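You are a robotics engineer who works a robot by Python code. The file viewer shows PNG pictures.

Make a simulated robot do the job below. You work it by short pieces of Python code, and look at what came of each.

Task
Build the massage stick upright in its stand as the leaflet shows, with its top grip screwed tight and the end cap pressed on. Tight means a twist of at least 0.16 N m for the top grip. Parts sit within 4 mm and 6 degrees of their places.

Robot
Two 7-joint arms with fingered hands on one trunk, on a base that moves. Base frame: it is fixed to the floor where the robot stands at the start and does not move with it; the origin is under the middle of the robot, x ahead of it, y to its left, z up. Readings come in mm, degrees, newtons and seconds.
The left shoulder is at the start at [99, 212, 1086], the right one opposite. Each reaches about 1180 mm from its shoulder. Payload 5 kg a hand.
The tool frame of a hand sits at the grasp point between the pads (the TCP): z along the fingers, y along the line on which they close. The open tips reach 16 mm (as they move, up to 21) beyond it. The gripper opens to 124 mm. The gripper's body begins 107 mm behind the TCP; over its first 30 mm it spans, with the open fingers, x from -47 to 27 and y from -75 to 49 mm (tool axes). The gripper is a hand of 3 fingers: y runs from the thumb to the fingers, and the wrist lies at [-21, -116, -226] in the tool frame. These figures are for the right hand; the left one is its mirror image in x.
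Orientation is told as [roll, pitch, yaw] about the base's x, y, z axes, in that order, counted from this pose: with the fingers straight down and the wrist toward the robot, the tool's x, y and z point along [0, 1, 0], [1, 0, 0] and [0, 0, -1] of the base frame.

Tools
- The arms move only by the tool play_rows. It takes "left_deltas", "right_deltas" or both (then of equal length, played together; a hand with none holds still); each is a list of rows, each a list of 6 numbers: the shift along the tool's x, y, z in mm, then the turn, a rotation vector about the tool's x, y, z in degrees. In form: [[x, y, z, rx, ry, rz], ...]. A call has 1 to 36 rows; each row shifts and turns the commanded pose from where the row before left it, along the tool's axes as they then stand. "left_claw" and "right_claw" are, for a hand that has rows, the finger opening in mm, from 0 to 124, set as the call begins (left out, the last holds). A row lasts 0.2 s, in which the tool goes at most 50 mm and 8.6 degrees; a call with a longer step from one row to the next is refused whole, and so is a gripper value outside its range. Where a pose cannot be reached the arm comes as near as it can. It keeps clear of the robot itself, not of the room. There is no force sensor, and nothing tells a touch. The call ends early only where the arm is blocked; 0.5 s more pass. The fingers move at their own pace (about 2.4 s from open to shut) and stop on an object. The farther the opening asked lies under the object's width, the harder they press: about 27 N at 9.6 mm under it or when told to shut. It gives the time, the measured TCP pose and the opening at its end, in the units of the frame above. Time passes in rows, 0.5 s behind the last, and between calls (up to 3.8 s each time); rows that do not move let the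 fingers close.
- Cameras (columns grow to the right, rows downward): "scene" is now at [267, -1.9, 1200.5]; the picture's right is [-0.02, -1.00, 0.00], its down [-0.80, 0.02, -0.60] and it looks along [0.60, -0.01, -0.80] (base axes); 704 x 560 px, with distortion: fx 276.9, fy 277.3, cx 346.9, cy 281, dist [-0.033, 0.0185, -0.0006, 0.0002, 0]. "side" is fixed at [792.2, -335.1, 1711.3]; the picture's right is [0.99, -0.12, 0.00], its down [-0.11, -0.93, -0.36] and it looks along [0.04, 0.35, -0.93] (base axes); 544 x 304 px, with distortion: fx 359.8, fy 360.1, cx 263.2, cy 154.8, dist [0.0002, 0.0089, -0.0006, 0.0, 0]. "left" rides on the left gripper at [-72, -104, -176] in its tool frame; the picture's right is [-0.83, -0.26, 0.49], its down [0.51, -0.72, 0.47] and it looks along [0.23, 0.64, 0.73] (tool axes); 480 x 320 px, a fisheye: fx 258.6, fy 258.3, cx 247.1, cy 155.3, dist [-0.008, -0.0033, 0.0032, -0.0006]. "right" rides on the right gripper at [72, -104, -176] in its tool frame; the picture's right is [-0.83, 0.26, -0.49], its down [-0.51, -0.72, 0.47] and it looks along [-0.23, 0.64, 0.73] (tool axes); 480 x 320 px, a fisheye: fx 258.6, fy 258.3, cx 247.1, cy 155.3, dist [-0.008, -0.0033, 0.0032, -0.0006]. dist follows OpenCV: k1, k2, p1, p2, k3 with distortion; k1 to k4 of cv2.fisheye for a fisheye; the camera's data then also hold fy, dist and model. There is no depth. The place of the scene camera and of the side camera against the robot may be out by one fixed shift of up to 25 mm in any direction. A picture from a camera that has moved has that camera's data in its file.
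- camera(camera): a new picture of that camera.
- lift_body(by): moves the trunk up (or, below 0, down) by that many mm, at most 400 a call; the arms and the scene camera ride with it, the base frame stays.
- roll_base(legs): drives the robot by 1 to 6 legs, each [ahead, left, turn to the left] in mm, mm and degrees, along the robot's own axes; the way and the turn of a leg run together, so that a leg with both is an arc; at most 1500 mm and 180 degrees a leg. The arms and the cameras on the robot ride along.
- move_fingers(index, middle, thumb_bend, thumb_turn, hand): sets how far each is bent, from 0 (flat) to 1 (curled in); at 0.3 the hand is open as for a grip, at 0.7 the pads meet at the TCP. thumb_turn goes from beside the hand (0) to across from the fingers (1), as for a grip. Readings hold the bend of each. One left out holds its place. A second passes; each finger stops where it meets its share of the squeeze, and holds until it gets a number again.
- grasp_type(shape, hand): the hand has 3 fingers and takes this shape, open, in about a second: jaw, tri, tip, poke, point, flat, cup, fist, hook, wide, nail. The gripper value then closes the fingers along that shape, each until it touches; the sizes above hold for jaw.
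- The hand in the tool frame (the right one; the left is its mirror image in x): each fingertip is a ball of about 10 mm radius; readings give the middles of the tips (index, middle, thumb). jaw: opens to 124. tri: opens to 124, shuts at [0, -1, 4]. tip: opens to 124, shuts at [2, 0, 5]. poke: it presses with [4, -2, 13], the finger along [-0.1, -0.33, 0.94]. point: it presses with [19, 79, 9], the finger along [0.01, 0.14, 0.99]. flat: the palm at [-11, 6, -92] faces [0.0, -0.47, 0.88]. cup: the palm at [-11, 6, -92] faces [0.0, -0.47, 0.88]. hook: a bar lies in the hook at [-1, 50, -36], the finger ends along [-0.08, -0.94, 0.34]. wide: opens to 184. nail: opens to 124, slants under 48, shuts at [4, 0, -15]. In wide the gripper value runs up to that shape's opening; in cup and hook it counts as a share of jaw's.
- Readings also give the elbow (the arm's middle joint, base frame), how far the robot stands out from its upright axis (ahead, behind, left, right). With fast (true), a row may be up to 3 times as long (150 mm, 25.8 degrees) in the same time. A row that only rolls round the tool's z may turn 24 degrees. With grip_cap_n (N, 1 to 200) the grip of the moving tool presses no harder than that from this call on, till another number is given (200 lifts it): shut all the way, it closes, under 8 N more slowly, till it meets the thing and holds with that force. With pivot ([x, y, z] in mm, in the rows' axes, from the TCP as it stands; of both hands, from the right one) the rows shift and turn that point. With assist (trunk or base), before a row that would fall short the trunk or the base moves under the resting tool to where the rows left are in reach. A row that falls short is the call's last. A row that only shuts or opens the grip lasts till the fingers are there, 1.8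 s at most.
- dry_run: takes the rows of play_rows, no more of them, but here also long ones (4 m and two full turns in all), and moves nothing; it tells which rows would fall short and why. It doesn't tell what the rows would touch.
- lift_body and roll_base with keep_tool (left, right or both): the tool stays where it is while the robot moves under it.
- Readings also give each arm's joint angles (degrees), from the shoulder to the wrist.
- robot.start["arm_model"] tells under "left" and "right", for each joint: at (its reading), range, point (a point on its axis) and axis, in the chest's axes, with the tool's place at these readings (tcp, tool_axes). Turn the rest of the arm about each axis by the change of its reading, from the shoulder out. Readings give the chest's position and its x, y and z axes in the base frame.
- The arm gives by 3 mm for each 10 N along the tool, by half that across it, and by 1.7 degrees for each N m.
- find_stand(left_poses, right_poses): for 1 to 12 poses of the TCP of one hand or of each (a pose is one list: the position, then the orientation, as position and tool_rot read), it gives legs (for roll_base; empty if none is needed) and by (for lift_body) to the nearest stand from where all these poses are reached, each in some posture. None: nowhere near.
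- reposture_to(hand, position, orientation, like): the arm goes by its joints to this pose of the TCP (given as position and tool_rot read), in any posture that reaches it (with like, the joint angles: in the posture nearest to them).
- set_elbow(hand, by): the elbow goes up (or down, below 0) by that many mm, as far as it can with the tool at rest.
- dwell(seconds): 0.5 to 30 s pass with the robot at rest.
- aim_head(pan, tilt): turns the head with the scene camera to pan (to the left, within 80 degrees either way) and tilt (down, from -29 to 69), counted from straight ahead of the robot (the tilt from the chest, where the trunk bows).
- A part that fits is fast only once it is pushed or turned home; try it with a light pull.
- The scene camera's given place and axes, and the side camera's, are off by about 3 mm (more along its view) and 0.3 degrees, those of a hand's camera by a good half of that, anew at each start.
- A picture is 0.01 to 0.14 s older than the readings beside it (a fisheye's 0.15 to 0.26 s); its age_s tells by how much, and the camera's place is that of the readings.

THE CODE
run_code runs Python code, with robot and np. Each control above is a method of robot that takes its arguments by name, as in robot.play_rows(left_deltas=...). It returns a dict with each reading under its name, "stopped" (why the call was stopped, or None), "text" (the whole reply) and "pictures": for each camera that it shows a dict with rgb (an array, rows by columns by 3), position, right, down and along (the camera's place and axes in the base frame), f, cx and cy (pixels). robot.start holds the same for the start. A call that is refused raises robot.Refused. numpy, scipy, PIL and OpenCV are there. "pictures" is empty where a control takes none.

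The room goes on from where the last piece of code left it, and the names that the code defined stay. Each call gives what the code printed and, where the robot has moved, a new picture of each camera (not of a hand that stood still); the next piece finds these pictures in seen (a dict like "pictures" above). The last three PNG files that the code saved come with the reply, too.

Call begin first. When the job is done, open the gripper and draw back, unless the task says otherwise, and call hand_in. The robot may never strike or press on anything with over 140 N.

Request:
begin()

```text
The code runs in /workdir/runs/start0.
time_s: 0.0
left_position: [827.7, 186.7, 1067.9]
left_tool_rot: [0.0, 0.0, 0.0]
left_width: 123.6
left_shape: jaw
left_bend: [0.3, 0.3, 0.3, 0.97]
left_fingertips: [[-9.3, 70.8, 4.1], [15.4, 70.3, 6.0], [-0.1, -71.7, 1.7]]
left_joint angles: [107.9, 32.1, -35.6, 100.0, 46.7, -109.1, 37.7]
left_elbow: [503.5, 449.2, 986.5]
right_position: [715.1, -392.0, 1061.2]
right_tool_rot: [0.1, 0.1, 0.0]
right_width: 123.7
right_shape: jaw
right_bend: [0.3, 0.3, 0.3, 0.97]
right_fingertips: [[8.9, 70.5, 3.6], [-15.7, 72.4, 4.9], [-0.4, -72.3, 2.4]]
right_joint angles: [18.7, 120.2, 25.0, 112.0, 95.3, -53.3, 40.5]
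right_elbow: [207.7, -616.6, 1319.6]
trunk travel left (down, up): [-275.0, 288.0]
robot x, y, heading: [3.3, -1.1, 0.2]
stands out: [924.0, 297.0, 544.0, 713.0]
chest position: [83.3, -0.2, 1098.4]
chest axes: [[0.8074, 0.0, -0.59], [0.0, 1.0, 0.0], [0.59, 0.0, 0.8074]]
head pan, tilt: [-1.2, 53.0]
at 0 s; pictures: scene, right, left, side
```

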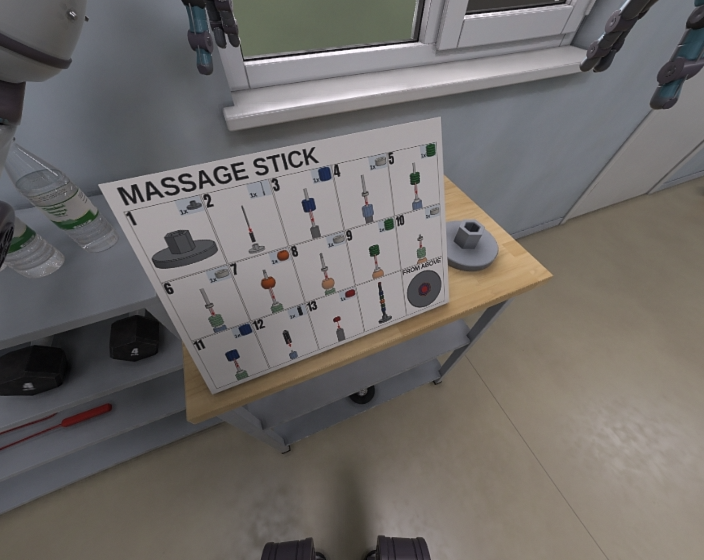

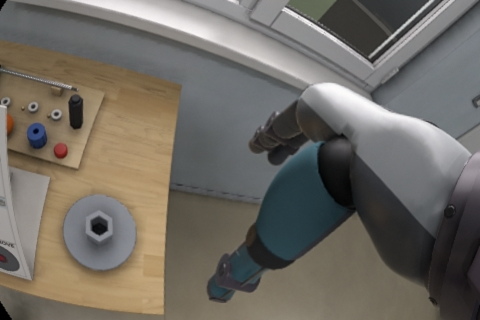

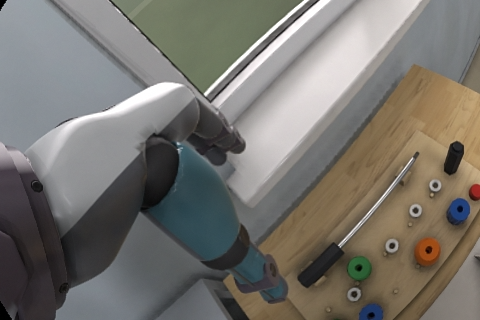

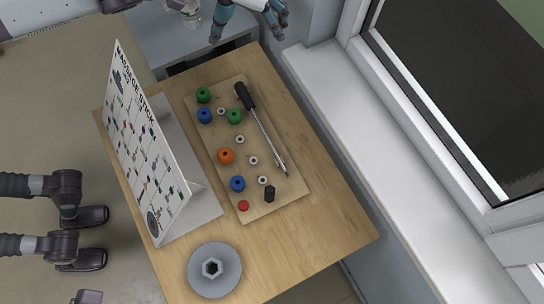

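```python
import cv2
from PIL import Image
print(robot.start.keys())
for k,v in robot.start['pictures'].items():
    print(k, {a:(b if a!='rgb' else b.shape) for a,b in v.items()})
def crop(p,box,s,name):
    im=Image.fromarray(p['rgb']).crop(box)
    im=im.resize((int(im.width*s),int(im.height*s)),Image.LANCZOS); im.save(name)
P=robot.start['pictures']
crop(P['scene'],(90,110,470,400),4,'a.png')
crop(P['side'],(140,50,340,304),5,'b.png')
print(robot.start['arm_model'])
```

```text
dict_keys(['stopped', 'text', 'time_s', 'left_position', 'left_tool_rot', 'left_width', 'left_shape', 'left_bend', 'left_fingertips', 'left_joint angles', 'left_elbow', 'right_position', 'right_tool_rot', 'right_width', 'right_shape', 'right_bend', 'right_fingertips', 'right_joint angles', 'right_elbow', 'trunk travel left (down, up)', 'robot x, y, heading', 'stands out', 'chest position', 'chest axes', 'head pan, tilt', 'pictures', 'arm_model'])
scene {'position': array([ 267. ,   -1.9, 1200.5]), 'right': array([-0.0208, -0.9998,  0.    ]), 'down': array([-0.7984,  0.0166, -0.6019]), 'along': array([ 0.6017, -0.0126, -0.7986]), 'f': 276.9, 'cx': 346.9, 'cy': 281.0, 'fy': 277.3, 'dist': array([-0.033 ,  0.0185, -0.0006,  0.0002,  0.    ]), 'model': 'radial', 'age_s': 0.028, 'rgb': (560, 704, 3)}
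right {'position': array([ 611. , -319.1, 1236.9]), 'right': array([ 0.2619, -0.83  ,  0.4925]), 'down': array([-0.7216, -0.5073, -0.4711]), 'along': array([ 0.6408, -0.232 , -0.7317]), 'f': 258.6, 'cx': 247.1, 'cy': 155.3, 'fy': 258.3, 'dist': array([-0.008 , -0.0033,  0.0032, -0.0006]), 'model': 'fisheye', 'age_s': 0.234, 'rgb': (320, 480, 3)}
left {'position': array([ 723. ,  116.2, 1243.8]), 'right': array([-0.262 , -0.8304, -0.4916]), 'down': array([-0.7215,  0.5068, -0.4718]), 'along': array([ 0.641 ,  0.2312, -0.7319]), 'f': 258.6, 'cx': 247.1, 'cy': 155.3, 'fy': 258.3, 'dist': array([-0.008 , -0.0033,  0.0032, -0.0006]), 'model': 'fisheye', 'age_s': 0.184, 'rgb': (320, 480, 3)}
side {'position': array([ 792.2, -335.1, 1711.3]), 'right': array([ 0.9931, -0.1169,  0.    ]), 'down': array([-0.1092, -0.928 , -0.3562]), 'along': array([ 0.0416,  0.3538, -0.9344]), 'f': 359.8, 'cx': 263.2, 'cy': 154.8, 'fy': 360.1, 'dist': array([ 0.0002,  0.0089, -0.0006,  0.    ,  0.    ]), 'model': 'radial', 'age_s': 0.04, 'rgb': (304, 544, 3)}
{'left': {'at': [107.93, 32.11, -35.6, 100.0, 46.65, -109.08, 37.7], 'range': [[-66.0, 170.0], [-23.0, 147.0], [-147.0, 147.0], [2.0, 144.0], [-164.0, 164.0], [-115.0, 115.0], [-172.0, 172.0]], 'point': [[20.0, 127.9, 0.0], [20.0, 211.7, 0.0], [135.7, 288.0, 37.4], [407.1, 448.3, 155.9], [422.3, 382.3, 285.1], [393.3, 208.8, 528.4], [445.9, 208.8, 512.5]], 'axis': [[0.0, -1.0, 0.0], [-0.3078, 0.0, 0.9514], [-0.8059, -0.5315, -0.2608], [0.5904, -0.6887, -0.4209], [0.0965, 0.578, -0.8103], [-0.1775, -0.7911, -0.5854], [-0.9571, 0.0004, 0.2897]], 'slides': [False, False, False, False, False, False, False], 'tcp': [619.8, 187.3, 414.7], 'tool_axes': [[0.0004, 1.0, 0.0], [0.8074, -0.0004, 0.59], [0.59, -0.0002, -0.8074]]}, 'right': {'at': [18.67,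 120.24, 24.95, 112.03, 95.27, -53.27, 40.52], 'range': [[-66.0, 170.0], [-23.0, 147.0], [-147.0, 147.0], [2.0, 144.0], [-164.0, 164.0], [-115.0, 115.0], [-172.0, 172.0]], 'point': [[20.0, -128.0, 0.0], [20.0, -211.7, 0.0], [-3.1, -335.7, 68.5], [-30.5, -617.4, 251.0], [79.9, -569.7, 333.4], [304.7, -413.3, 456.6], [357.4, -413.2, 440.7]], 'axis': [[0.0, -1.0, 0.0], [-0.9474, 0.0, -0.3202], [-0.1612, -0.864, 0.4771], [-0.6504, 0.4566, 0.607], [0.7485, 0.521, 0.4102], [0.1882, -0.7601, 0.622], [0.9573, 0.0003, -0.2892]], 'slides': [False, False, False, False, False, False, False], 'tcp': [531.3, -391.8, 343.0], 'tool_axes': [[-0.0003, 1.0, -0.0001], [0.8071, 0.0003, 0.5905], [0.5905, 0.0001, -0.8071]]}}
at 0 s; pictures: a.png, b.png
```

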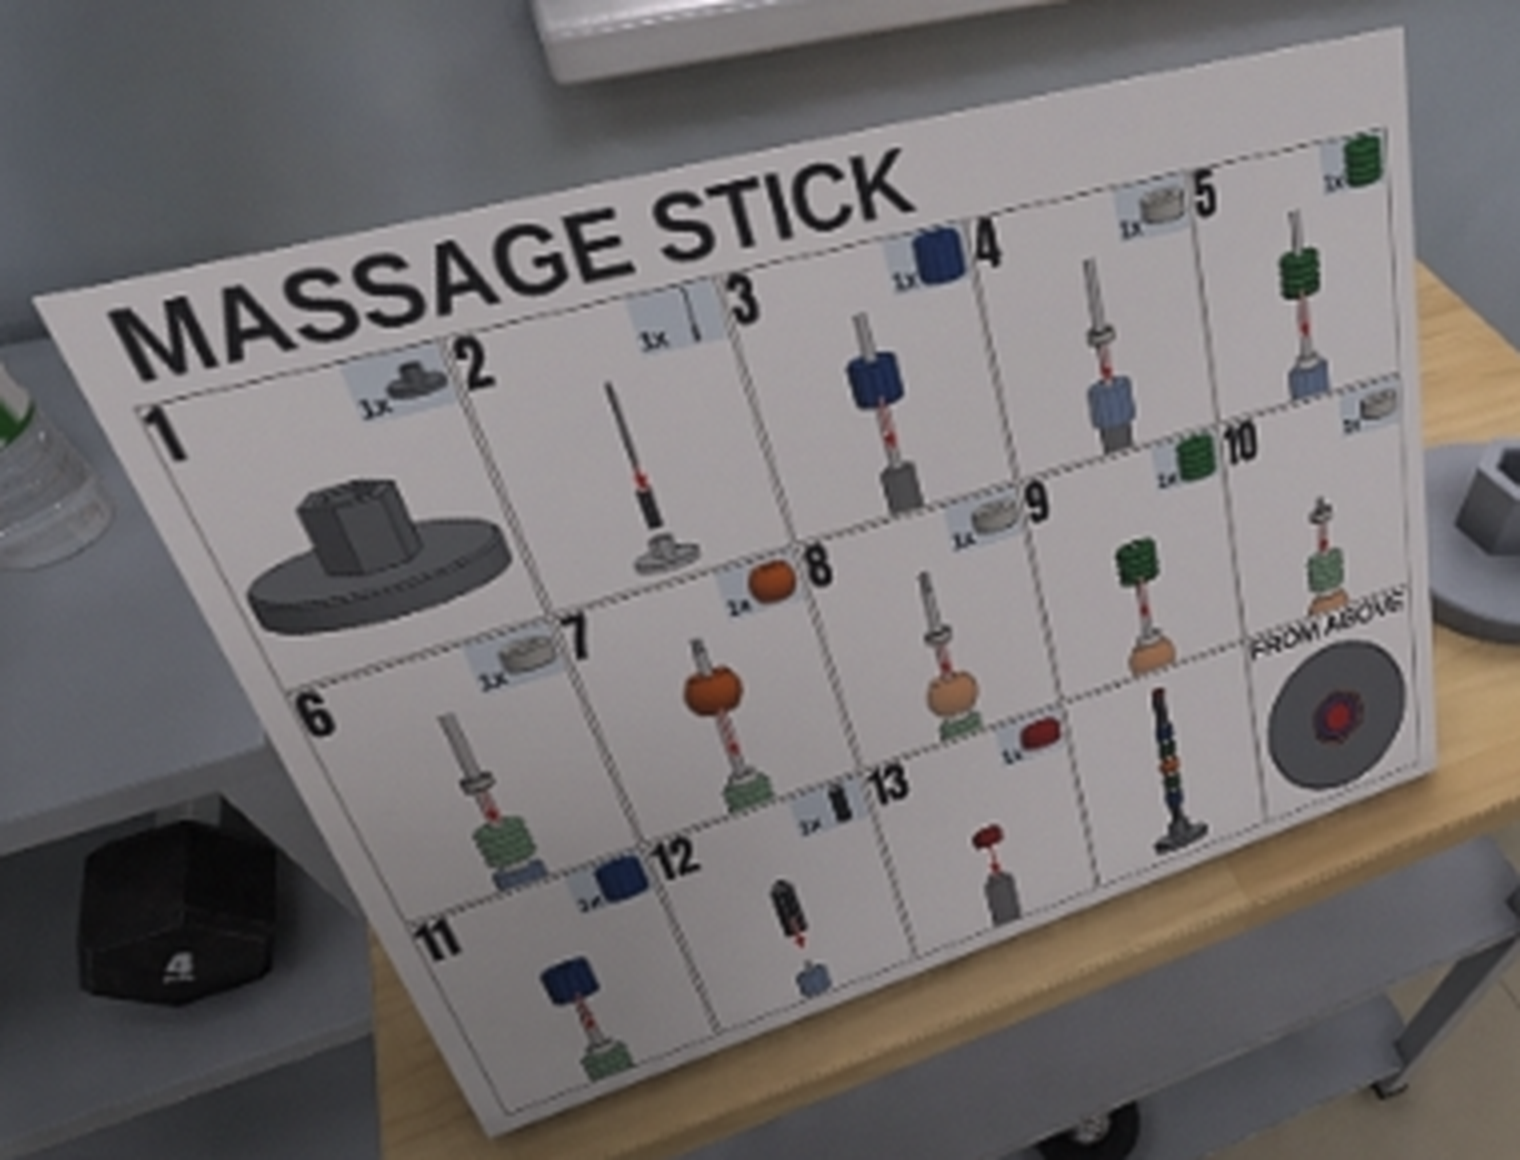

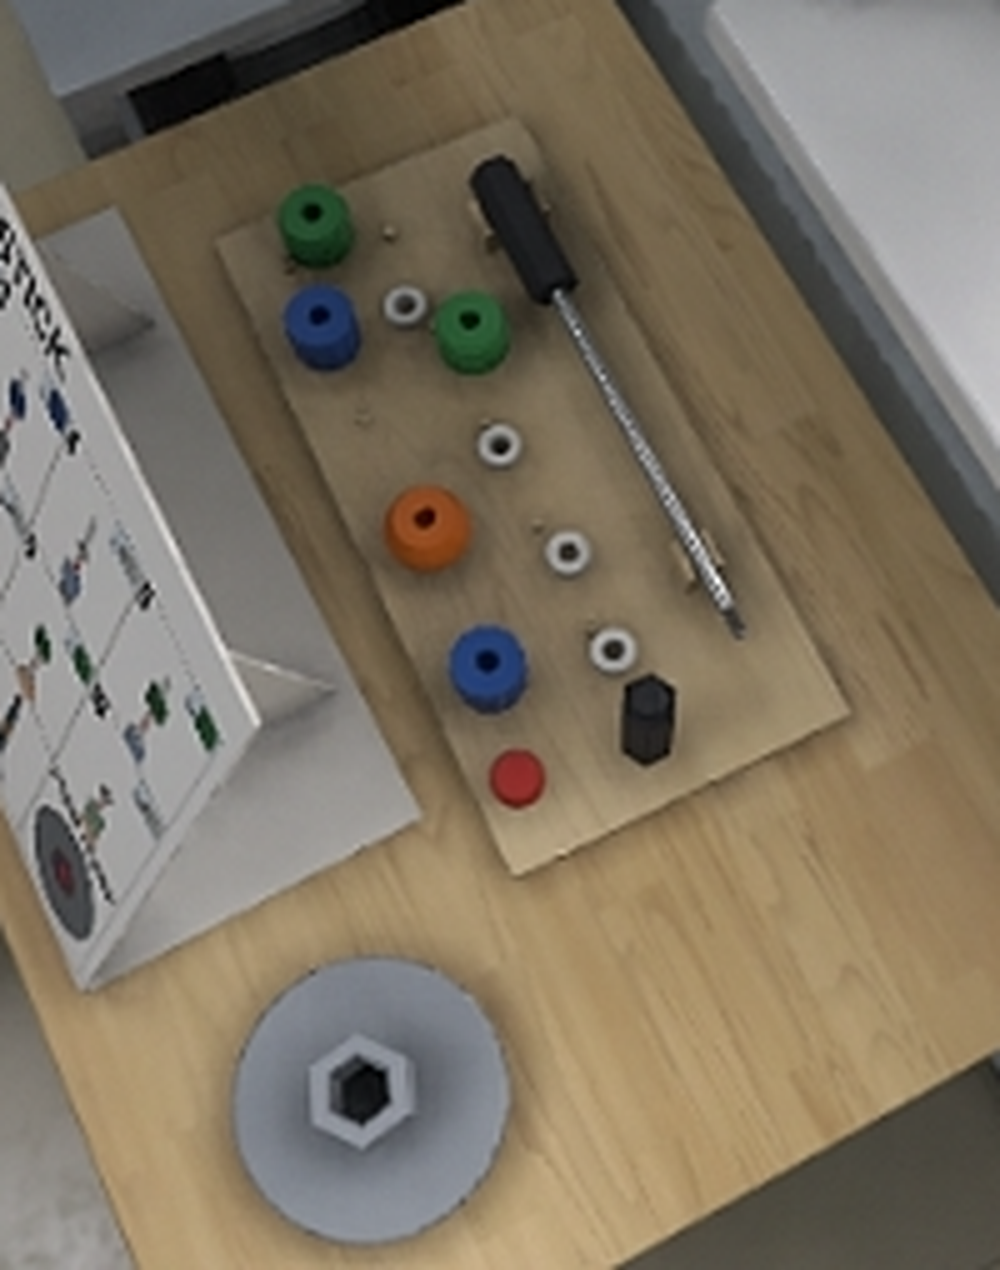

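```python
from scipy.spatial.transform import Rotation as Rot
from scipy.optimize import least_squares
np.set_printoptions(precision=1,suppress=True,linewidth=150)
def Kof(p): return np.array([[p['f'],0,p['cx']],[0,p.get('fy',p['f']),p['cy']],[0,0,1.]])
def Rof(p):
    R=np.array([p['right'],p['down'],p['along']],float)
    U,_,Vt=np.linalg.svd(R); return U@Vt
def ray(p,uv):
    pts=np.array([[uv]],float)
    if p['model']=='fisheye': n=cv2.fisheye.undistortPoints(pts,Kof(p),np.array(p['dist'],float))[0,0]
    else: n=cv2.undistortPoints(pts,Kof(p),np.array(p['dist'],float))[0,0]
    d=Rof(p).T@np.array([n[0],n[1],1.]); return np.array(p['position'],float),d/np.linalg.norm(d)
def proj(p,X):
    X=np.atleast_2d(np.array(X,float)); c=(Rof(p)@(X-p['position']).T).T
    if p['model']=='fisheye':
        r=np.hypot(c[:,0],c[:,1]); th=np.arctan2(r,c[:,2]); k=p['dist']
        td=th*(1+k[0]*th**2+k[1]*th**4+k[2]*th**6+k[3]*th**8)
        s=td/np.maximum(r,1e-9); uv=np.stack([p['f']*c[:,0]*s+p['cx'],p['fy']*c[:,1]*s+p['cy']],1)
    else:
        uv=cv2.projectPoints(c,np.zeros(3),np.zeros(3),Kof(p),np.array(p['dist'],float))[0][:,0]
    return uv if len(uv)>1 else uv[0]
def onz(p,uv,z):
    o,d=ray(p,uv); return o+d*(z-o[2])/d[2]
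def tri(obs):
    A=np.zeros((3,3));b=np.zeros(3);rs=[]
    for p,uv in obs:
        o,d=ray(p,uv);M=np.eye(3)-np.outer(d,d);A+=M;b+=M@o;rs.append((o,M))
    X=np.linalg.solve(A,b); return X,[round(float(np.linalg.norm(M@(X-o))),1) for o,M in rs]
def crop(p,box,s,name,grid=0):
    a=p['rgb'] if isinstance(p,dict) else p
    x0,y0,x1,y1=box
    im=np.array(Image.fromarray(a).crop(box).resize((int((x1-x0)*s),int((y1-y0)*s)),Image.BICUBIC))
    if grid:
        for x in range((x0//grid+1)*grid,x1,grid):
            X=int((x-x0+.5)*s); cv2.line(im,(X,0),(X,8),(255,255,0),1); cv2.putText(im,str(x),(X-12,20),0,0.4,(255,255,0),1)
            for y in range((y0//grid+1)*grid,y1,grid):
                cv2.circle(im,(X,int((y-y0+.5)*s)),1,(255,255,0),-1)
        for y in range((y0//grid+1)*grid,y1,grid):
            Y=int((y-y0+.5)*s); cv2.line(im,(0,Y),(8,Y),(255,255,0),1); cv2.putText(im,str(y),(10,Y+4),0,0.4,(255,255,0),1)
    Image.fromarray(im).save(name)
S,C,Rr,L=P['side'],P['scene'],P['right'],P['left']
print('stand top',tri([(S,(212,267.5)),(C,(470,227)),(Rr,(99,226))]))
print('table corner near right',tri([(C,(552,275)),(Rr,(164,314))]))
print('table corner far right',tri([(S,(379,237)),(Rr,(181,84))]), tri([(S,(379,237)),(Rr,(181,84)),(L,(415,65))]))
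print('red',tri([(S,(243,205)),(Rr,(61,149)),(L,(476,190))]))
print('blue',tri([(S,(237,182)),(Rr,(36,130)),(L,(459,208))]))
print('leaflet top right',tri([(S,(191.5,194)),(C,(441,117))]))
print('leaflet top left',tri([(S,(117,39)),(C,(99,184))]))
crop(Rr,(0,30,200,320),4,'a.png',20)
crop(L,(240,40,480,320),4,'b.png',20)
```

```text
stand top (array([ 685.2, -264.1,  821.8]), [7.5, 3.8, 6.5])
table corner near right (array([ 610.3, -430. ,  756.3]), [3.7, 3.7])
table corner far right (array([1099.8, -236.1,  781.1]), [3.6, 3.6]) (array([1111.1, -231.8,  762.9]), [7.4, 5.9, 4.5])
red (array([ 774.7, -115.5,  784.1]), [10.4, 5.6, 6.1])
blue (array([766. , -57.9, 807.5]), [10.7, 6.1, 6.2])
leaflet top right (array([ 675.2, -142. , 1033. ]), [0.7, 0.7])
leaflet top left (array([ 521.2,  245.8, 1034.3]), [2.9, 2.9])
at 0 s; pictures: a.png, b.png
```

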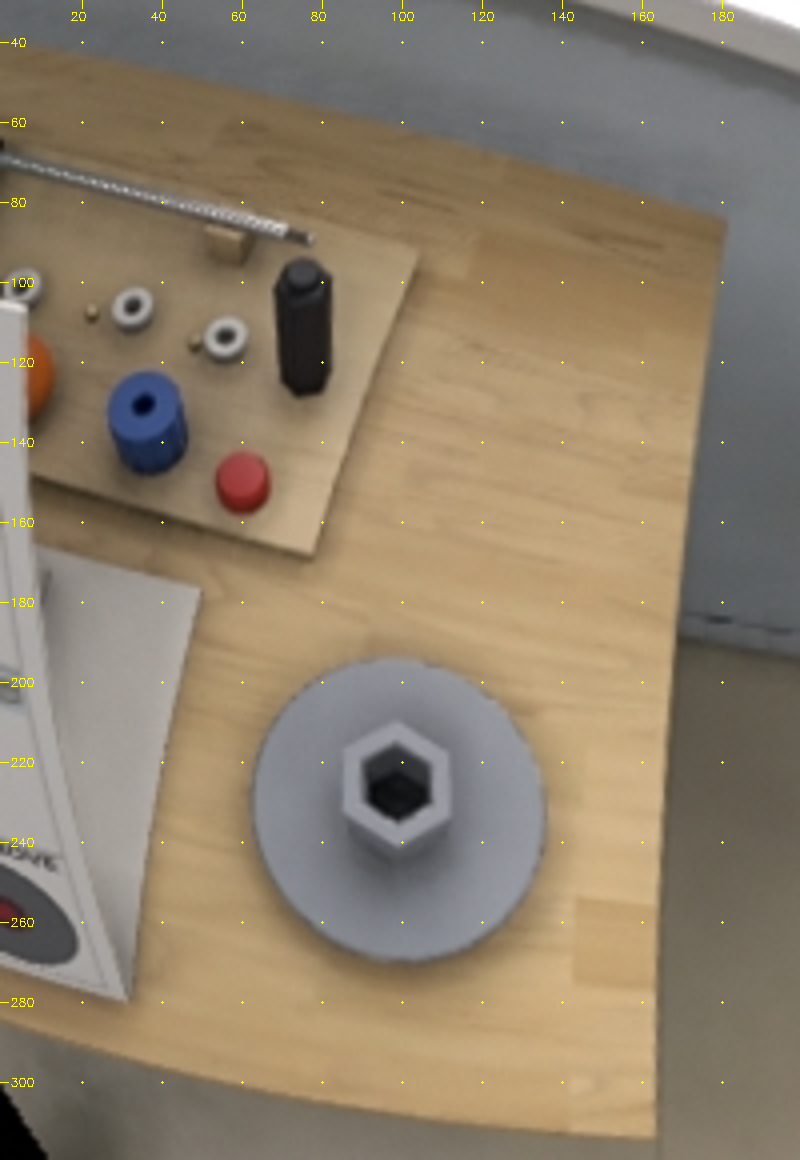

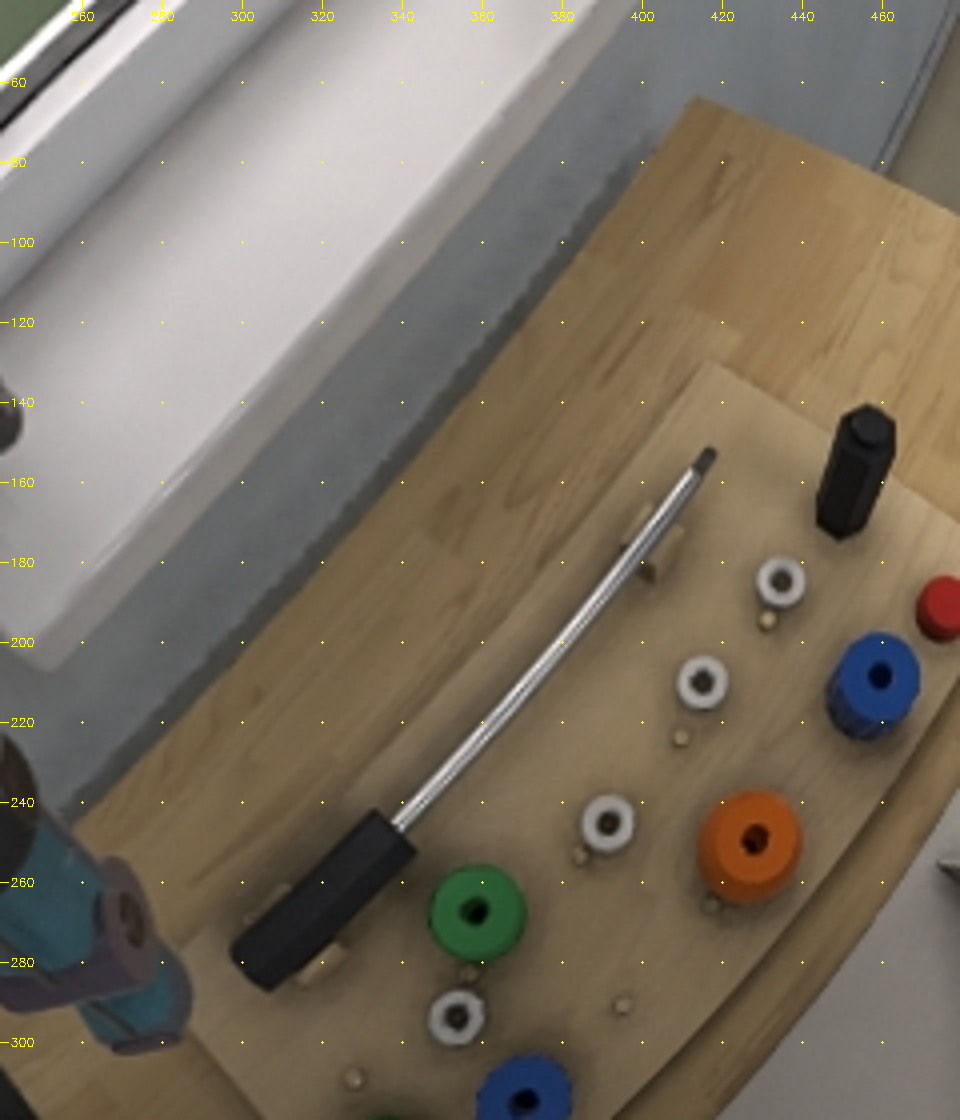

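```python
r=robot.aim_head(pan=-50,tilt=35); 
p1=robot.camera(camera='scene'); print(p1.keys()); p1=p1['pictures']['scene']; Image.fromarray(p1['rgb']).save('a.png')
r=robot.aim_head(pan=-80,tilt=45); 
p2=robot.camera(camera='scene')['pictures']['scene']; Image.fromarray(p2['rgb']).save('b.png')
r=robot.aim_head(pan=0,tilt=20); 
print(r['text'])
```

```text
dict_keys(['stopped', 'text', 'taken', 'pictures'])
time_s: 4.8
left_position: [827.7, 186.7, 1067.9]
left_tool_rot: [0.0, 0.0, 0.0]
left_width: 123.6
left_shape: jaw
left_bend: [0.3, 0.3, 0.3, 0.97]
left_fingertips: [[-9.3, 70.8, 4.1], [15.4, 70.3, 6.0], [-0.1, -71.7, 1.7]]
left_joint angles: [107.9, 32.1, -35.6, 100.0, 46.7, -109.1, 37.7]
left_elbow: [503.5, 449.2, 986.5]
right_position: [715.1, -392.0, 1061.2]
right_tool_rot: [0.1, 0.1, 0.0]
right_width: 123.9
right_shape: jaw
right_bend: [0.3, 0.3, 0.3, 0.97]
right_fingertips: [[8.9, 70.5, 3.6], [-15.7, 72.4, 4.9], [-0.4, -72.3, 2.4]]
right_joint angles: [18.7, 120.2, 25.0, 112.0, 95.3, -53.3, 40.5]
right_elbow: [207.7, -616.6, 1319.6]
trunk travel left (down, up): [-275.0, 288.0]
robot x, y, heading: [3.3, -1.1, 0.2]
stands out: [924.0, 297.0, 544.0, 713.0]
chest position: [83.3, -0.2, 1098.4]
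chest axes: [[0.8074, 0.0, -0.59], [0.0, 1.0, 0.0], [0.59, 0.0, 0.8074]]
head pan, tilt: [0.1, 20.1]
at 5 s; pictures: scene, side, a.png, b.png
```

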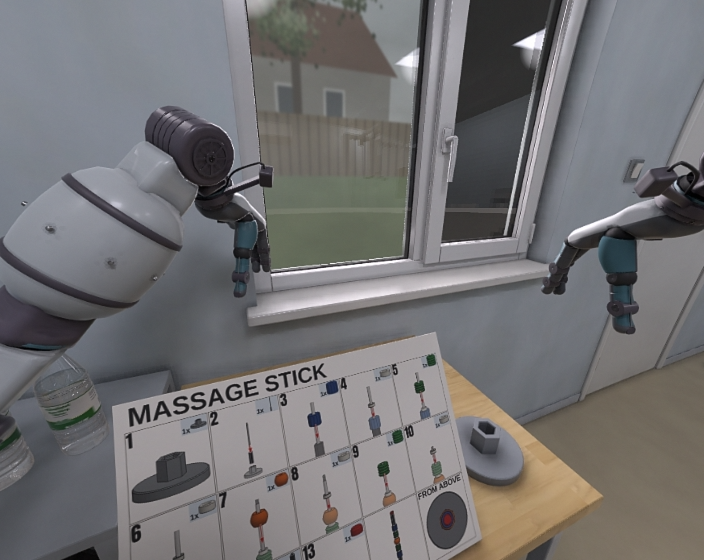

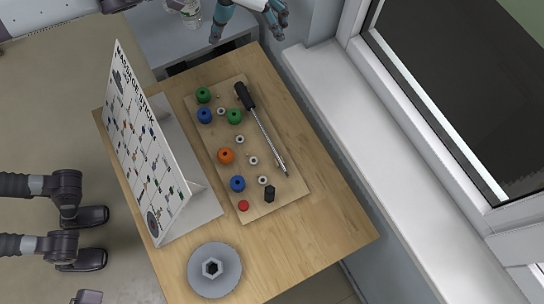

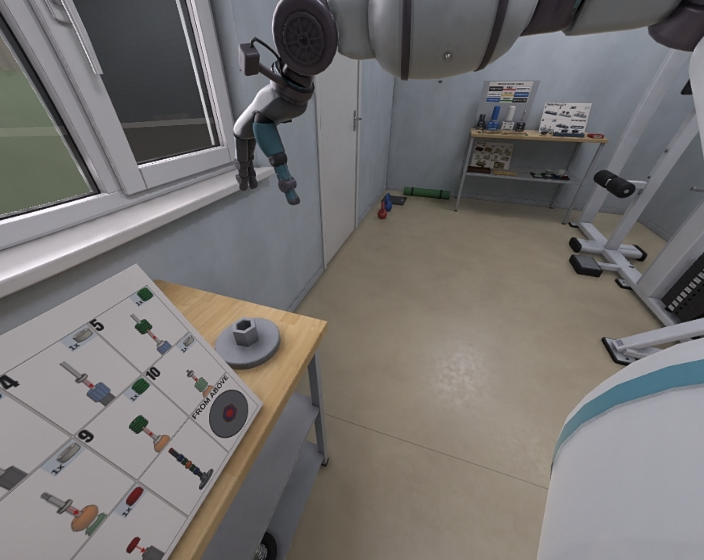

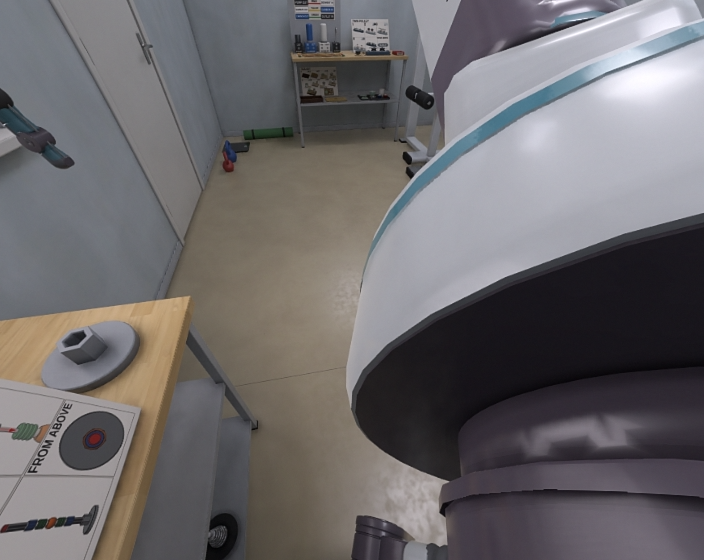

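```python
R0=np.array([[0,1,0],[1,0,0],[0,0,-1.]]).T
def rpy2R(rpy): return Rot.from_euler('xyz',rpy,degrees=True).as_matrix()@R0
def R2rpy(R): return Rot.from_matrix(R@R0.T).as_euler('xyz',degrees=True)
ST={}
def upd(r):
    for k,v in r.items():
        if k not in('pictures','text'): ST[k]=v
    if r.get('stopped'): print('STOPPED:',r['stopped'])
    return r
upd(r)
def pose(h): return np.array(ST[h+'_position'],float), rpy2R(ST[h+'_tool_rot'])
def mkrows(p0,R0_,p1,R1,smm=30,sdeg=6,nmin=1):
    rv=Rot.from_matrix(R0_.T@R1).as_rotvec(degrees=True)
    n=int(max(nmin,np.ceil(np.linalg.norm(p1-p0)/smm),np.ceil(np.linalg.norm(rv)/sdeg)))
    rows=[];R=R0_.copy();dR=Rot.from_rotvec(rv/n,degrees=True).as_matrix()
    for i in range(n):
        rows.append([float(x) for x in list(R.T@((p1-p0)/n))+list(rv/n)]); R=R@dR
    return rows
def path(h,wps,smm=30,sdeg=6,start=None):
    p,R=pose(h) if start is None else start; rows=[]
    for w in wps:
        p1=np.array(w[0],float) if w[0] is not None else p; R1=w[1] if w[1] is not None else R
        rows+=mkrows(p,R,p1,R1,smm,sdeg); p,R=p1,R1
    return rows
def show(h):
    print(h,np.array(ST[h+'_position']),np.array(ST[h+'_tool_rot']),'w',ST[h+'_width'],'j',np.array(ST[h+'_joint angles']),'elb',np.array(ST[h+'_elbow']),'t',ST['time_s'])
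def play(h,rows,claw=None,**kw):
    for i in range(0,len(rows),36):
        a={h+'_deltas':rows[i:i+36]}
        if claw is not None and i==0: a[h+'_claw']=claw
        r=upd(robot.play_rows(**a,**kw))
        if r.get('stopped'): break
    return r
def go(h,p=None,R=None,claw=None,smm=30,sdeg=6,q=False,**kw):
    r=play(h,path(h,[(p,R)],smm,sdeg),claw,**kw)
    if not q: show(h)
    return r
def dry(h,wps,start=None):
    rows=path(h,wps,50,8.5,start)
    if len(rows)>36: rows=path(h,wps,150,25,start)
    r=robot.dry_run(**{h+'_deltas':rows}); print(r['text']); return r
def cam(c): return robot.camera(camera=c)['pictures'][c]
print('wall floor',onz(p1,(324,268),0),onz(p1,(387,195),0),onz(p1,(297,310),0))
print('gym',onz(p1,(603,342),0),onz(p1,(615,365),0),onz(p1,(572,268),0),onz(p1,(690,340),0))
C2=seen['scene']
print('sill near-left corner',tri([(C2,(248,316)),(C,(224,112)),(S,(283,50)),(L,(250,203))]))
print('table legs',onz(p1,(324,463),0),onz(C,(287,449),0),onz(C,(438,381),0))
print('table corners',onz(S,(91,112),762),onz(S,(257,41),762),onz(C,(187,421),762),onz(C,(552,275),762),onz(Rr,(164,314),762),onz(Rr,(181,84),762))
for n,uv in dict(red=(60,148),blue=(35.5,130.5)).items(): print(n)
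print('red',tri([(Rr,(60,148)),(L,(475,189.5))]))
print('blue',tri([(Rr,(35.5,130.5)),(L,(459.3,208.3))]))
print('sp1',tri([(Rr,(56,113.5)),(L,(434.5,184.5))]))
print('sp2',tri([(Rr,(32.5,106)),(L,(415,209.5))]))
print('grip top',tri([(Rr,(75,97)),(L,(457,146))]))
print('rod tip',tri([(Rr,(77,89)),(L,(417.5,152))]))
print('tray corner',tri([(Rr,(104,93)),(L,(416,129.5))]))
print('table corner',tri([(Rr,(181,84)),(L,(414,63.5))]))
```

```text
wall floor [ 1647.2 -1451.1     0. ] [ 2300.1 -3395.5     0. ] [1418.7 -951.4    0. ]
gym [ -197.3 -1926.6     0. ] [ -256.2 -1759.5     0. ] [   50.  -2795.6     0. ] [ -582.3 -2275.8     0. ]
sill near-left corner (array([907.3, 239.5, 946.2]), [6.4, 8.8, 5.9, 8.7])
table legs [ 629.1 -393.1    0. ] [387.  220.7   0. ] [ 626.6 -400.5    0. ]
table corners [344.9 218.  762. ] [860.4 414.3 762. ] [348.1 228.5 762. ] [ 603.8 -427.6  762. ] [ 612.8 -426.   762. ] [1120.2 -228.8  762. ]
red
blue
red (array([ 782. , -111.9,  780.9]), [0.1, 0.1])
blue (array([771.3, -55.7, 803.3]), [1.0, 1.0])
sp1 (array([838.1, -50.1, 779.1]), [0.7, 0.7])
sp2 (array([819.7,   8. , 780. ]), [0.4, 0.4])
grip top (array([849.4, -98.4, 854.1]), [1.3, 1.3])
rod tip (array([904.4, -54.5, 797.9]), [1.0, 1.0])
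tray corner (array([958.4, -95.6, 767.4]), [0.9, 0.9])
table corner (array([1117.2, -229. ,  763.1]), [1.3, 1.3])
at 5 s; pictures: none, as the robot has not moved
```

```python
AM=robot.start['arm_model']
T0=np.array([611,-426,0.]); TA=21.3
U=np.array([np.cos(np.radians(TA)),np.sin(np.radians(TA)),0]);V=np.array([-U[1],U[0],0]);Z=np.array([0,0,1.])
def W(u,v,z): return T0+u*U+v*V+z*Z
def UV(X): X=np.array(X,float); return np.stack([(X-T0)@U,(X-T0)@V,X[...,2]],-1)
def chest(): return np.array(ST['chest position'],float),np.array(ST['chest axes'],float).T
def fk(h,q,ch=None):
    m=AM[h]; cp,cR=chest() if ch is None else ch
    R=np.eye(3);t=np.zeros(3);pts=[];axs=[]
    for i in range(7):
        a=np.array(m['axis'][i]);a=a/np.linalg.norm(a);p=np.array(m['point'][i])
        pts.append(cp+cR@(R@p+t)); axs.append(cR@R@a)
        Ri=Rot.from_rotvec(a*np.radians(q[i]-m['at'][i])).as_matrix()
        t=R@(p-Ri@p)+t; R=R@Ri
    return cp+cR@(R@np.array(m['tcp'])+t), cR@R@np.array(m['tool_axes']).T, np.array(pts), np.array(axs)
for h in('left','right'):
    p,R,pts,_=fk(h,ST[h+'_joint angles']); print(p,R2rpy(R)); print(pts, np.linalg.norm(np.diff(pts,axis=0),axis=1))
print(robot.find_stand(right_poses=[list(W(280,560,800))+[0,0,80]])['text'])
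r=upd(robot.lift_body(by=150)); print(r['text'])
```

```text
[ 828.2  186.9 1067.1] [-0.   0.1 -0.1]
[[  99.4  127.7 1086.6]
 [  99.4  211.5 1086.6]
 [ 214.9  287.8 1048.5]
 [ 504.   448.   983.9]
 [ 592.5  382.  1079.2]
 [ 712.7  208.5 1292.7]
 [ 745.7  208.5 1248.7]] [ 83.8 143.6 336.7 145.9 300.2  55. ]
[ 714.7 -392.1 1062.6] [ 0.1 -0.1  0. ]
[[  99.4 -128.2 1086.6]
 [  99.4 -211.9 1086.6]
 [ 121.1 -336.  1155.5]
 [ 206.6 -617.8 1318.9]
 [ 344.3 -570.1 1320.5]
 [ 598.6 -413.7 1287.9]
 [ 631.8 -413.6 1244. ]] [ 83.7 143.5 336.8 145.8 300.3  55. ]
legs: []
by: 0.0
time_s: 7.2
left_position: [828.3, 186.9, 1216.1]
left_tool_rot: [-0.3, 0.1, -0.2]
left_width: 123.6
left_shape: jaw
left_bend: [0.3, 0.3, 0.3, 0.97]
left_fingertips: [[-9.3, 70.8, 4.1], [15.4, 70.3, 6.0], [-0.1, -71.7, 1.7]]
left_joint angles: [97.3, 25.0, -27.6, 95.3, 37.9, -112.2, 29.9]
left_elbow: [498.4, 400.1, 1104.5]
right_position: [714.6, -391.8, 1211.1]
right_tool_rot: [0.2, 0.2, 0.0]
right_width: 123.9
right_shape: jaw
right_bend: [0.3, 0.3, 0.3, 0.97]
right_fingertips: [[8.9, 70.5, 3.6], [-15.7, 72.4, 4.9], [-0.4, -72.3, 2.4]]
right_joint angles: [7.4, 123.1, 26.3, 108.1, 97.9, -51.7, 38.7]
right_elbow: [200.1, -604.3, 1473.8]
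trunk travel left (down, up): [-425.0, 138.0]
robot x, y, heading: [3.4, -1.1, 0.2]
stands out: [925.0, 262.0, 490.0, 700.0]
chest position: [55.3, -0.0, 1239.6]
chest axes: [[0.883, 0.0001, -0.4693], [-0.0001, 1.0, 0.0001], [0.4693, 0.0, 0.883]]
head pan, tilt: [0.1, 20.1]
at 7 s; pictures: scene, right, left, side
```

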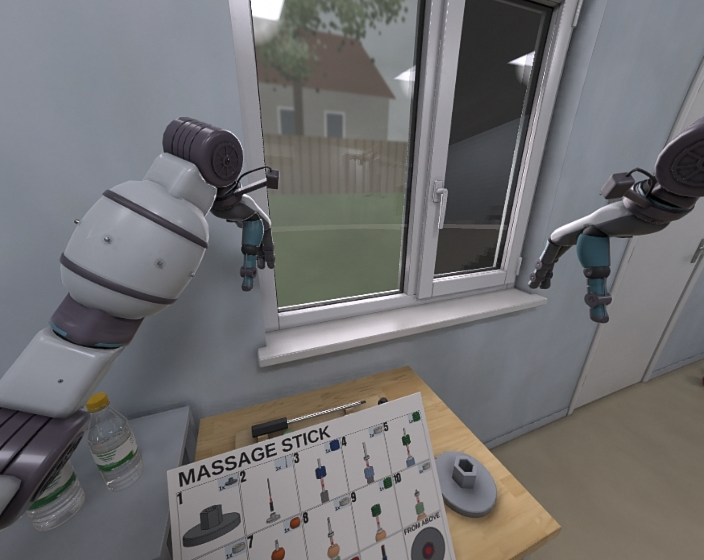

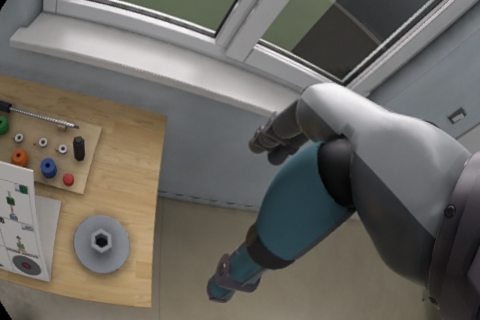

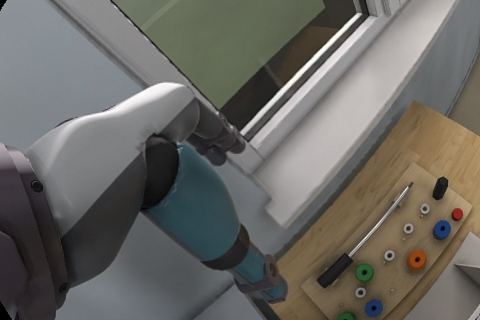

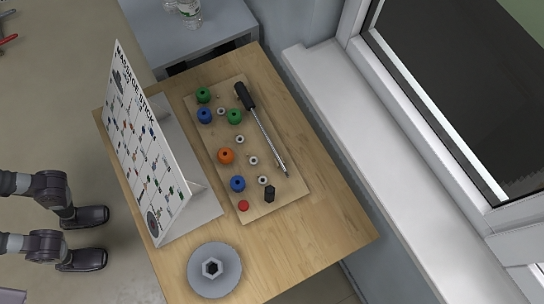

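```python
def _rot(a,th):
    K=np.array([[0,-a[2],a[1]],[a[2],0,-a[0]],[-a[1],a[0],0]]); return np.eye(3)+np.sin(th)*K+(1-np.cos(th))*K@K
AX={h:np.array([np.array(a)/np.linalg.norm(a) for a in AM[h]['axis']]) for h in AM}
PT={h:np.array(AM[h]['point']) for h in AM}
RG={h:np.array(AM[h]['range']) for h in AM}
def _orth(R):
    a,_,b=np.linalg.svd(R);return a@b
TAX={h:_orth(np.array(AM[h]['tool_axes']).T) for h in AM}
def fk(h,q,ch=None):
    m=AM[h]; cp,cR=chest() if ch is None else ch
    R=cR.copy();t=cp.copy();pts=np.zeros((7,3));axs=np.zeros((7,3))
    for i in range(7):
        a=AX[h][i];p=PT[h][i]
        pts[i]=R@p+t; axs[i]=R@a
        Ri=_rot(a,np.radians(q[i]-m['at'][i]))
        t=R@(p-Ri@p)+t; R=R@Ri
    return R@np.array(m['tcp'])+t, R@TAX[h], pts, axs
def ik(h,p,R,q0,ch=None,it=60):
    q=np.array(q0,float)
    for k in range(it):
        pp,RR,pts,axs=fk(h,q,ch)
        e=np.r_[p-pp,250*cv2.Rodrigues(R@RR.T)[0][:,0]]
        if np.linalg.norm(e)<0.5: return q,True
        J=np.vstack([np.cross(axs,pp-pts).T,250*axs.T])
        dq=np.degrees(J.T@np.linalg.solve(J@J.T+100*np.eye(6),e))
        dq*=min(1,20/np.abs(dq).max())
        q=np.clip(q+dq,RG[h][:,0]+2,RG[h][:,1]-2)
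    return q,False
def boxd(P,lo,hi):
    d=np.maximum(np.maximum(np.array(lo)-P,P-np.array(hi)),0); return np.linalg.norm(d,axis=1)
ROD=[False]
def obst(X):
    P=UV(X); D={}
    D['wall']=565-P[:,0]
    D['sill']=boxd(P,(515,-500,905),(700,520,950))
    D['table']=boxd(P,(0,0,0),(545,705,770))
    a=np.array([20,765.]);b=np.array([162,1035.]);w=P[:,[0,2]]-a;t=np.clip(w@(b-a)/((b-a)@(b-a)),0,1)
    D['leaf']=np.hypot(np.linalg.norm(w-t[:,None]*(b-a),axis=1),np.maximum(np.maximum(238-P[:,1],P[:,1]-662),0))
    D['shelf']=boxd(P,(100,740,0),(565,1600,1030))
    if ROD[0]: D['rod']=boxd(P,(110,108,760),(146,144,ROD[0]))
    return D
def spheres(h,q,ch=None):
    p,R,pts,axs=fk(h,q,ch); s=1 if h=='right' else -1
    X=[];r=[];n=[]
    for t in np.linspace(0.3,1,5): X.append(pts[1]+t*(pts[3]-pts[1]));r.append(85);n.append('upper')
    for t,rr in zip(np.linspace(0.15,1,7),[80,85,90,90,80,55,55]): X.append(pts[3]+t*(pts[5]-pts[3]));r.append(rr);n.append('fore')
    for c,rr,nn in [((72*s,-104,-176),25,'cam'),((-12*s,-70,-165),42,'hand'),((-10*s,-20,-115),42,'hand')]:
        X.append(p+R@np.array(c));r.append(rr);n.append(nn)
    return np.array(X),np.array(r),n
def clear(h,q,ch=None):
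    X,r,n=spheres(h,q,ch);best=(1e9,)
    for k,d in obst(X).items():
        i=np.argmin(d-r)
        if d[i]-r[i]<best[0]: best=(round(float(d[i]-r[i])),k,n[i])
    return best
def margin(h,q): return float(np.min(np.minimum(q-RG[h][:,0],RG[h][:,1]-q)))
rng=np.random.default_rng(0)
def sols(h,p,R,ch=None,n=25):
    out=[]
    for i in range(n):
        q,ok=ik(h,p,R,rng.uniform(RG[h][:,0],RG[h][:,1])*0.8,ch,40)
        if ok: out.append((q,clear(h,q,ch),margin(h,q),fk(h,q,ch)[2][3]))
    out.sort(key=lambda s:-(min(s[1][0],100)+2*min(s[2],30)))
    return out
def chest_at(u,v,hd,z=1239.6,x=52,pitch=28):
    Rz=Rot.from_euler('z',hd,degrees=True).as_matrix()
    return W(u,v,z)+Rz@np.array([x,0,0]),Rz@Rot.from_euler('y',pitch,degrees=True).as_matrix()
def Rt(yaw,tilt=0,pitch=0):
    # tilt about tool y: positive => tool +x side goes up (hand leans to -x)
    return rpy2R([0,0,yaw])@Rot.from_euler('x',pitch,degrees=True).as_matrix()@Rot.from_euler('y',tilt,degrees=True).as_matrix()
print(Rt(0,30).round(2)*100)
import time
for (u,v,hd) in [(-150,-330,66),(0,-350,85),(120,-350,111),(-280,-150,45)]:
    ch=chest_at(u,v,hd); print('stand',u,v,hd,W(u,v,0))
    for nm,h,p,R,rod in [('rodpick','left',W(408,450,800),Rt(21),0),('rodplace','left',W(128,126,920),Rt(-20,-90),0),
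                     ('farpick','right',W(280,570,790),Rt(90,28),1130),('nearpick','right',W(280,290,790),Rt(90,28),1130),
                     ('top','right',W(128,126,1150),Rt(60,28),0),('bottom','right',W(128,126,900),Rt(60,28),0),('screw','right',W(128,126,1170),Rt(60,0),0)]:
        ROD[0]=rod; s=sols(h,p,R,ch,14)
        print('  ',nm,len(s),*( [s[0][0],s[0][1],round(s[0][2]),UV(s[0][3])] if s else []))
ROD[0]=0
```

```text
[[  0. 100.   0.]
 [ 87.   0.  50.]
 [ 50.   0. -87.]]
stand -150 -330 66 [ 591.1 -787.9    0. ]
   rodpick 4 [ 126.7  -13.6  145.    59.2  -84.2  -50.7 -102. ] (28, 'leaf', 'fore') 2 [ 149.2  133.1 1272.3]
   rodplace 1 [ 122.1   29.5 -144.1   81.3   11.2   94.3  129.5] (-52, 'leaf', 'fore') 3 [ -98.4  324.8 1231.7]
   farpick 0
   nearpick 9 [ 92.9  27.8 -85.9  91.8  57.7 -38.7  55.3] (13, 'wall', 'upper') 51 [ 466.9 -286.5 1046. ]
   top 2 [ 101.1   19.7  -57.4  136.6   49.7 -109.6  108.6] (21, 'wall', 'upper') 5 [ 459.1 -211.8 1115.2]
   bottom 7 [ 25.5 -17.6 -28.8 135.2 -14.1 -94.7  30.6] (132, 'leaf', 'hand') 5 [ -56.6 -308.8  778.5]
   screw 0
stand 0 -350 85 [ 738.1 -752.1    0. ]
   rodpick 4 [ 117.5   18.1 -119.2   60.9  -47.8   32.9  136.5] (-28, 'leaf', 'fore') 28 [ -60.1  275.2 1208.4]
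   rodplace 2 [ 117.    25.3 -133.2   81.9   -3.    99.9  135.9] (-49, 'leaf', 'fore') 14 [-124.9  283.7 1198.2]
   farpick 7 [ 73.6  -9.1 -17.7  55.7  20.5 -58.5  22.1] (72, 'table', 'upper') 14 [302.8 -20.3 925.2]
   nearpick 7 [  46.7   14.5  -26.6  109.4 -154.    73.2 -141.2] (47, 'table', 'fore') 10 [ 394.4 -265.9  798.2]
   top 1 [ 121.5   21.8  -74.   141.9   61.3 -113.   143.6] (-73, 'wall', 'upper') 2 [ 552.9  -37.4 1268. ]
   bottom 8 [  30.2   -2.4  -43.5  140.4  -25.9 -103.3   62.6] (132, 'leaf', 'hand') 4 [ 200.7 -321.7  754.6]
   screw 1 [ 139.8   14.3  -84.1  126.3   87.3 -113.   132.7] (-9, 'wall', 'upper') 2 [ 489.4  -26.3 1408.8]
stand 120 -350 111 [ 849.9 -708.5    0. ]
   rodpick 4 [ 99.2  -2.8 -81.9  48.7 -83.2  56.9 131.9] (-74, 'leaf', 'fore') 20 [ -29.9  172.8 1081.8]
   rodplace 0
   farpick 6 [ 61.1  15.  -16.9  81.9  19.9 -64.9  45.5] (-4, 'sill', 'upper') 38 [447.6   0.5 859.6]
   nearpick 9 [ 31.9 -21.   16.5 125.2   2.6 -83.8   7.3] (27, 'table', 'fore') 2 [ 170.4 -215.6  783.3]
   top 0
   bottom 0
   screw 4 [148.4  22.3 -92.6 129.9 -78.1 113.  -26.5] (-3, 'wall', 'upper') 2 [ 482.8  111.9 1459.7]
stand -280 -150 45 [ 404.6 -667.5    0. ]
   rodpick 7 [ 71.4  37.5 -37.5  81.4  52.1 -63.8  -0.9] (-62, 'leaf', 'fore') 51 [-145.4  439.7  964.7]
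   rodplace 8 [ 55.5  43.  -42.6  97.  139.2 -83.    0.6] (-56, 'leaf', 'fore') 25 [-248.8  431.8  917.5]
   farpick 0
   nearpick 6 [ 69.3  14.8 -50.2  88.5  61.8 -64.6  12. ] (75, 'table', 'hand') 38 [ 206.9 -272.1  892.6]
   top 2 [-33.4 138.9  79.2 140.1  69.3 -53.5 107. ] (184, 'wall', 'upper') 4 [ 296.1 -442.5 1407.9]
   bottom 8 [ 107.5   40.9 -102.6  138.6   29.   -59.6  108.2] (132, 'leaf', 'hand') 5 [ 329.  -426.9 1152.3]
   screw 4 [ 116.    19.8  -62.5  133.5 -112.   113.   -93.8] (136, 'wall', 'upper') 2 [ 344.3 -251.4 1230.9]
at 7 s; pictures: none, as the robot has not moved
```

```python
def best(h,p,Rs,ch,n=8):
    o=[]
    for nm,R in Rs:
        s=sols(h,p,R,ch,n)
        if s: o.append((min(s[0][1][0],100)+2*min(s[0][2],30),nm,s[0]))
    o.sort(key=lambda a:-a[0]); return o
t0=time.time()
for (u,v,hd) in [(-20,-480,90),(50,-560,100),(-150,-500,75),(-20,-380,95)]:
    ch=chest_at(u,v,hd); print('stand',u,v,hd,W(u,v,0))
    for nm,h,p,Rs,rod in [('rodpick','right',W(408,430,800),[(t,Rt(21,t)) for t in(0,20)],0),('rodplace','right',W(128,126,950),[(y,Rt(y,-90)) for y in (110,140,170)],0),
                     ('farpick','right',W(280,570,790),[(y,Rt(y,28)) for y in (50,80,110)],1130),('nearpick','right',W(280,290,790),[(y,Rt(y,28)) for y in (50,80,110)],1130),
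                     ('top','right',W(128,126,1150),[(y,Rt(y,28)) for y in (30,60,90)],0),('bottom','right',W(128,126,900),[(y,Rt(y,28)) for y in (30,60,90)],0),('screw','right',W(128,126,1170),[(y,Rt(y,0)) for y in (30,90,150)],0)]:
        ROD[0]=rod; o=best(h,p,Rs,ch)
        print('  ',nm,[(a[1],round(a[0])) for a in o],*( [o[0][2][0],o[0][2][1],UV(o[0][2][3])] if o else []))
ROD[0]=0;print(time.time()-t0)
```

```text
stand -20 -480 90 [ 766.7 -880.5    0. ]
   rodpick [(20, 128)] [ 108.7    9.2 -105.2   51.3 -130.    74.4  -48. ] (68, 'wall', 'upper') [ 412.4  -69.3 1144.2]
   rodplace [(170, 129), (110, 108), (140, 72)] [ 37.8  18.1 -49.6 129.7 -31.  -44.3 -46.2] (108, 'table', 'cam') [ 353.8 -441.9  777.7]
   farpick []
   nearpick [(80, 91), (110, 64), (50, 63)] [ 51.1  -3.7  -9.4  94.3   8.9 -73.4  30.7] (52, 'table', 'fore') [ 248.  -273.8  805.4]
   top [(90, 11)] [  87.2   19.3  -40.   126.8   45.4 -105.9   79.6] (-7, 'sill', 'upper') [ 477.7 -160.7 1018.8]
   bottom [(90, 134), (60, 126), (30, 107)] [ 40.8  -6.2 -20.1 125.6   6.8 -95.2  33.4] (115, 'leaf', 'hand') [ 193.  -340.   775.3]
   screw [(150, 56), (90, -4)] [  88.5    7.3  -30.   113.4   59.6 -113.    10.5] (52, 'sill', 'upper') [ 399.  -106.7 1022.6]
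stand 50 -560 100 [ 861.  -929.6    0. ]
   rodpick [(20, 81)] [  95.8    6.4  -65.2   36.7 -162.    80.4  -61.8] (77, 'leaf', 'fore') [ 379.7  -96.8 1063. ]
   rodplace [(170, 143), (140, 135), (110, 106)] [ 29.9  -0.5 -33.3 122.3 -27.4 -37.6 -67. ] (108, 'table', 'cam') [ 256.5 -483.6  753.3]
   farpick []
   nearpick [(110, 95), (80, 83), (50, 68)] [ 61.5  -5.4   5.8  78.3  23.6 -78.6  -2.5] (60, 'table', 'fore') [ 288.3 -237.8  852.6]
   top [(30, 30), (60, -5)] [ 138.5   16.8  -97.4  111.    72.4 -110.5  167.1] (21, 'wall', 'upper') [ 459.4 -121.9 1390.1]
   bottom [(30, 106), (60, 104), (90, 104)] [ 49.1 -12.2 -35.  109.9 135.3 112.1 -89.2] (136, 'leaf', 'hand') [ 190.8 -318.9  808.6]
   screw [(150, 62), (90, -13)] [  88.7    6.5  -26.9  106.7   50.6 -113.     8.4] (58, 'sill', 'upper') [ 393.1 -117.3 1024.4]
stand -150 -500 75 [ 652.9 -946.3    0. ]
   rodpick []
   rodplace [(140, 152), (170, 145), (110, 122)] [ 63.8  12.9 -73.3 115.1 -43.8 -73.9 -20.1] (94, 'table', 'cam') [ 290.2 -382.8  851.7]
   farpick []
   nearpick [(80, 135), (110, 113), (50, 95)] [ 75.1  10.9 -47.   72.4  37.  -55.5  44.8] (75, 'table', 'hand') [ 329.6 -313.7  924.9]
   top [(90, 111), (30, 93), (60, 75)] [ 93.3  18.1 -46.2 112.7  54.6 -90.4  66.7] (62, 'sill', 'upper') [ 416.8 -295.5 1059.3]
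   bottom [(30, 115), (60, 113), (90, 81)] [  53.5   -5.3  -44.5  112.3  -24.7 -107.3   87.4] (136, 'leaf', 'hand') [ 140.4 -344.7  813.6]
   screw [(150, 116), (30, 104)] [  92.4    1.8  -32.3   98.    63.2 -107.2   -6.4] (132, 'sill', 'upper') [ 322.1 -208.6 1050.4]
stand -20 -380 95 [ 730.4 -787.3    0. ]
   rodpick [(0, 74), (20, 46)] [ 114.    20.  -110.8   65.5   64.2  -88.6  125.7] (21, 'wall', 'upper') [ 458.5   30.8 1185.5]
   rodplace [(140, 119), (110, 104), (170, 104)] [ 32.   11.1 -59.6 131.5 109.9  76.5 145.4] (94, 'table', 'cam') [ 276.4 -340.8  757.2]
   farpick [(80, 124), (110, 102), (50, 93)] [ 75.9   9.8 -33.7  61.5  24.9 -55.1  49.9] (64, 'sill', 'upper') [366.5 -32.7 933.8]
   nearpick [(80, 103), (110, 82), (50, 64)] [ 40.9  14.4 -13.9 112.4  16.5 -75.4  45.2] (43, 'table', 'fore') [ 347.5 -271.1  784.2]
   top []
   bottom [(30, 112), (90, 105)] [  28.   -11.8  -37.8  134.9  -55.3 -109.    76.3] (136, 'leaf', 'hand') [  95.8 -312.   766.5]
   screw [(150, 18), (90, -48)] [  88.6   20.6  -29.4  130.3   71.6 -113.    25.9] (14, 'sill', 'upper') [ 464.   -21.1 1034.3]
16.727763414382935
at 7 s; pictures: none, as the robot has not moved
```

```python
r=upd(robot.set_elbow(hand='left',by=300)); show('left'); print(clear('left',ST['left_joint angles']),UV(ST['left_elbow']))
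r=dry('left',[(W(400,500,1030),Rt(21))])
print(r.keys())
```

```text
left [ 828.1  186.7 1217. ] [ 0.1 -0.2 -0.1] w 123.8 j [ 146.3   44.3 -104.2   95.5   81.4  -70.6   53.4] elb [ 399.5  518.5 1401. ] t 10.2
(112, 'wall', 'hand') [ 146.   956.8 1401. ]
every row is in reach
left fingertips at the last pose, as now bent (base frame): [[871.0, 202.0, 1026.0], [863.0, 226.0, 1025.0], [734.0, 160.0, 1029.0]]
dict_keys(['stopped', 'text', 'every row is in reach', 'left fingertips at the last pose, as now bent (base frame)', 'pictures'])
at 10 s; pictures: scene, side
```

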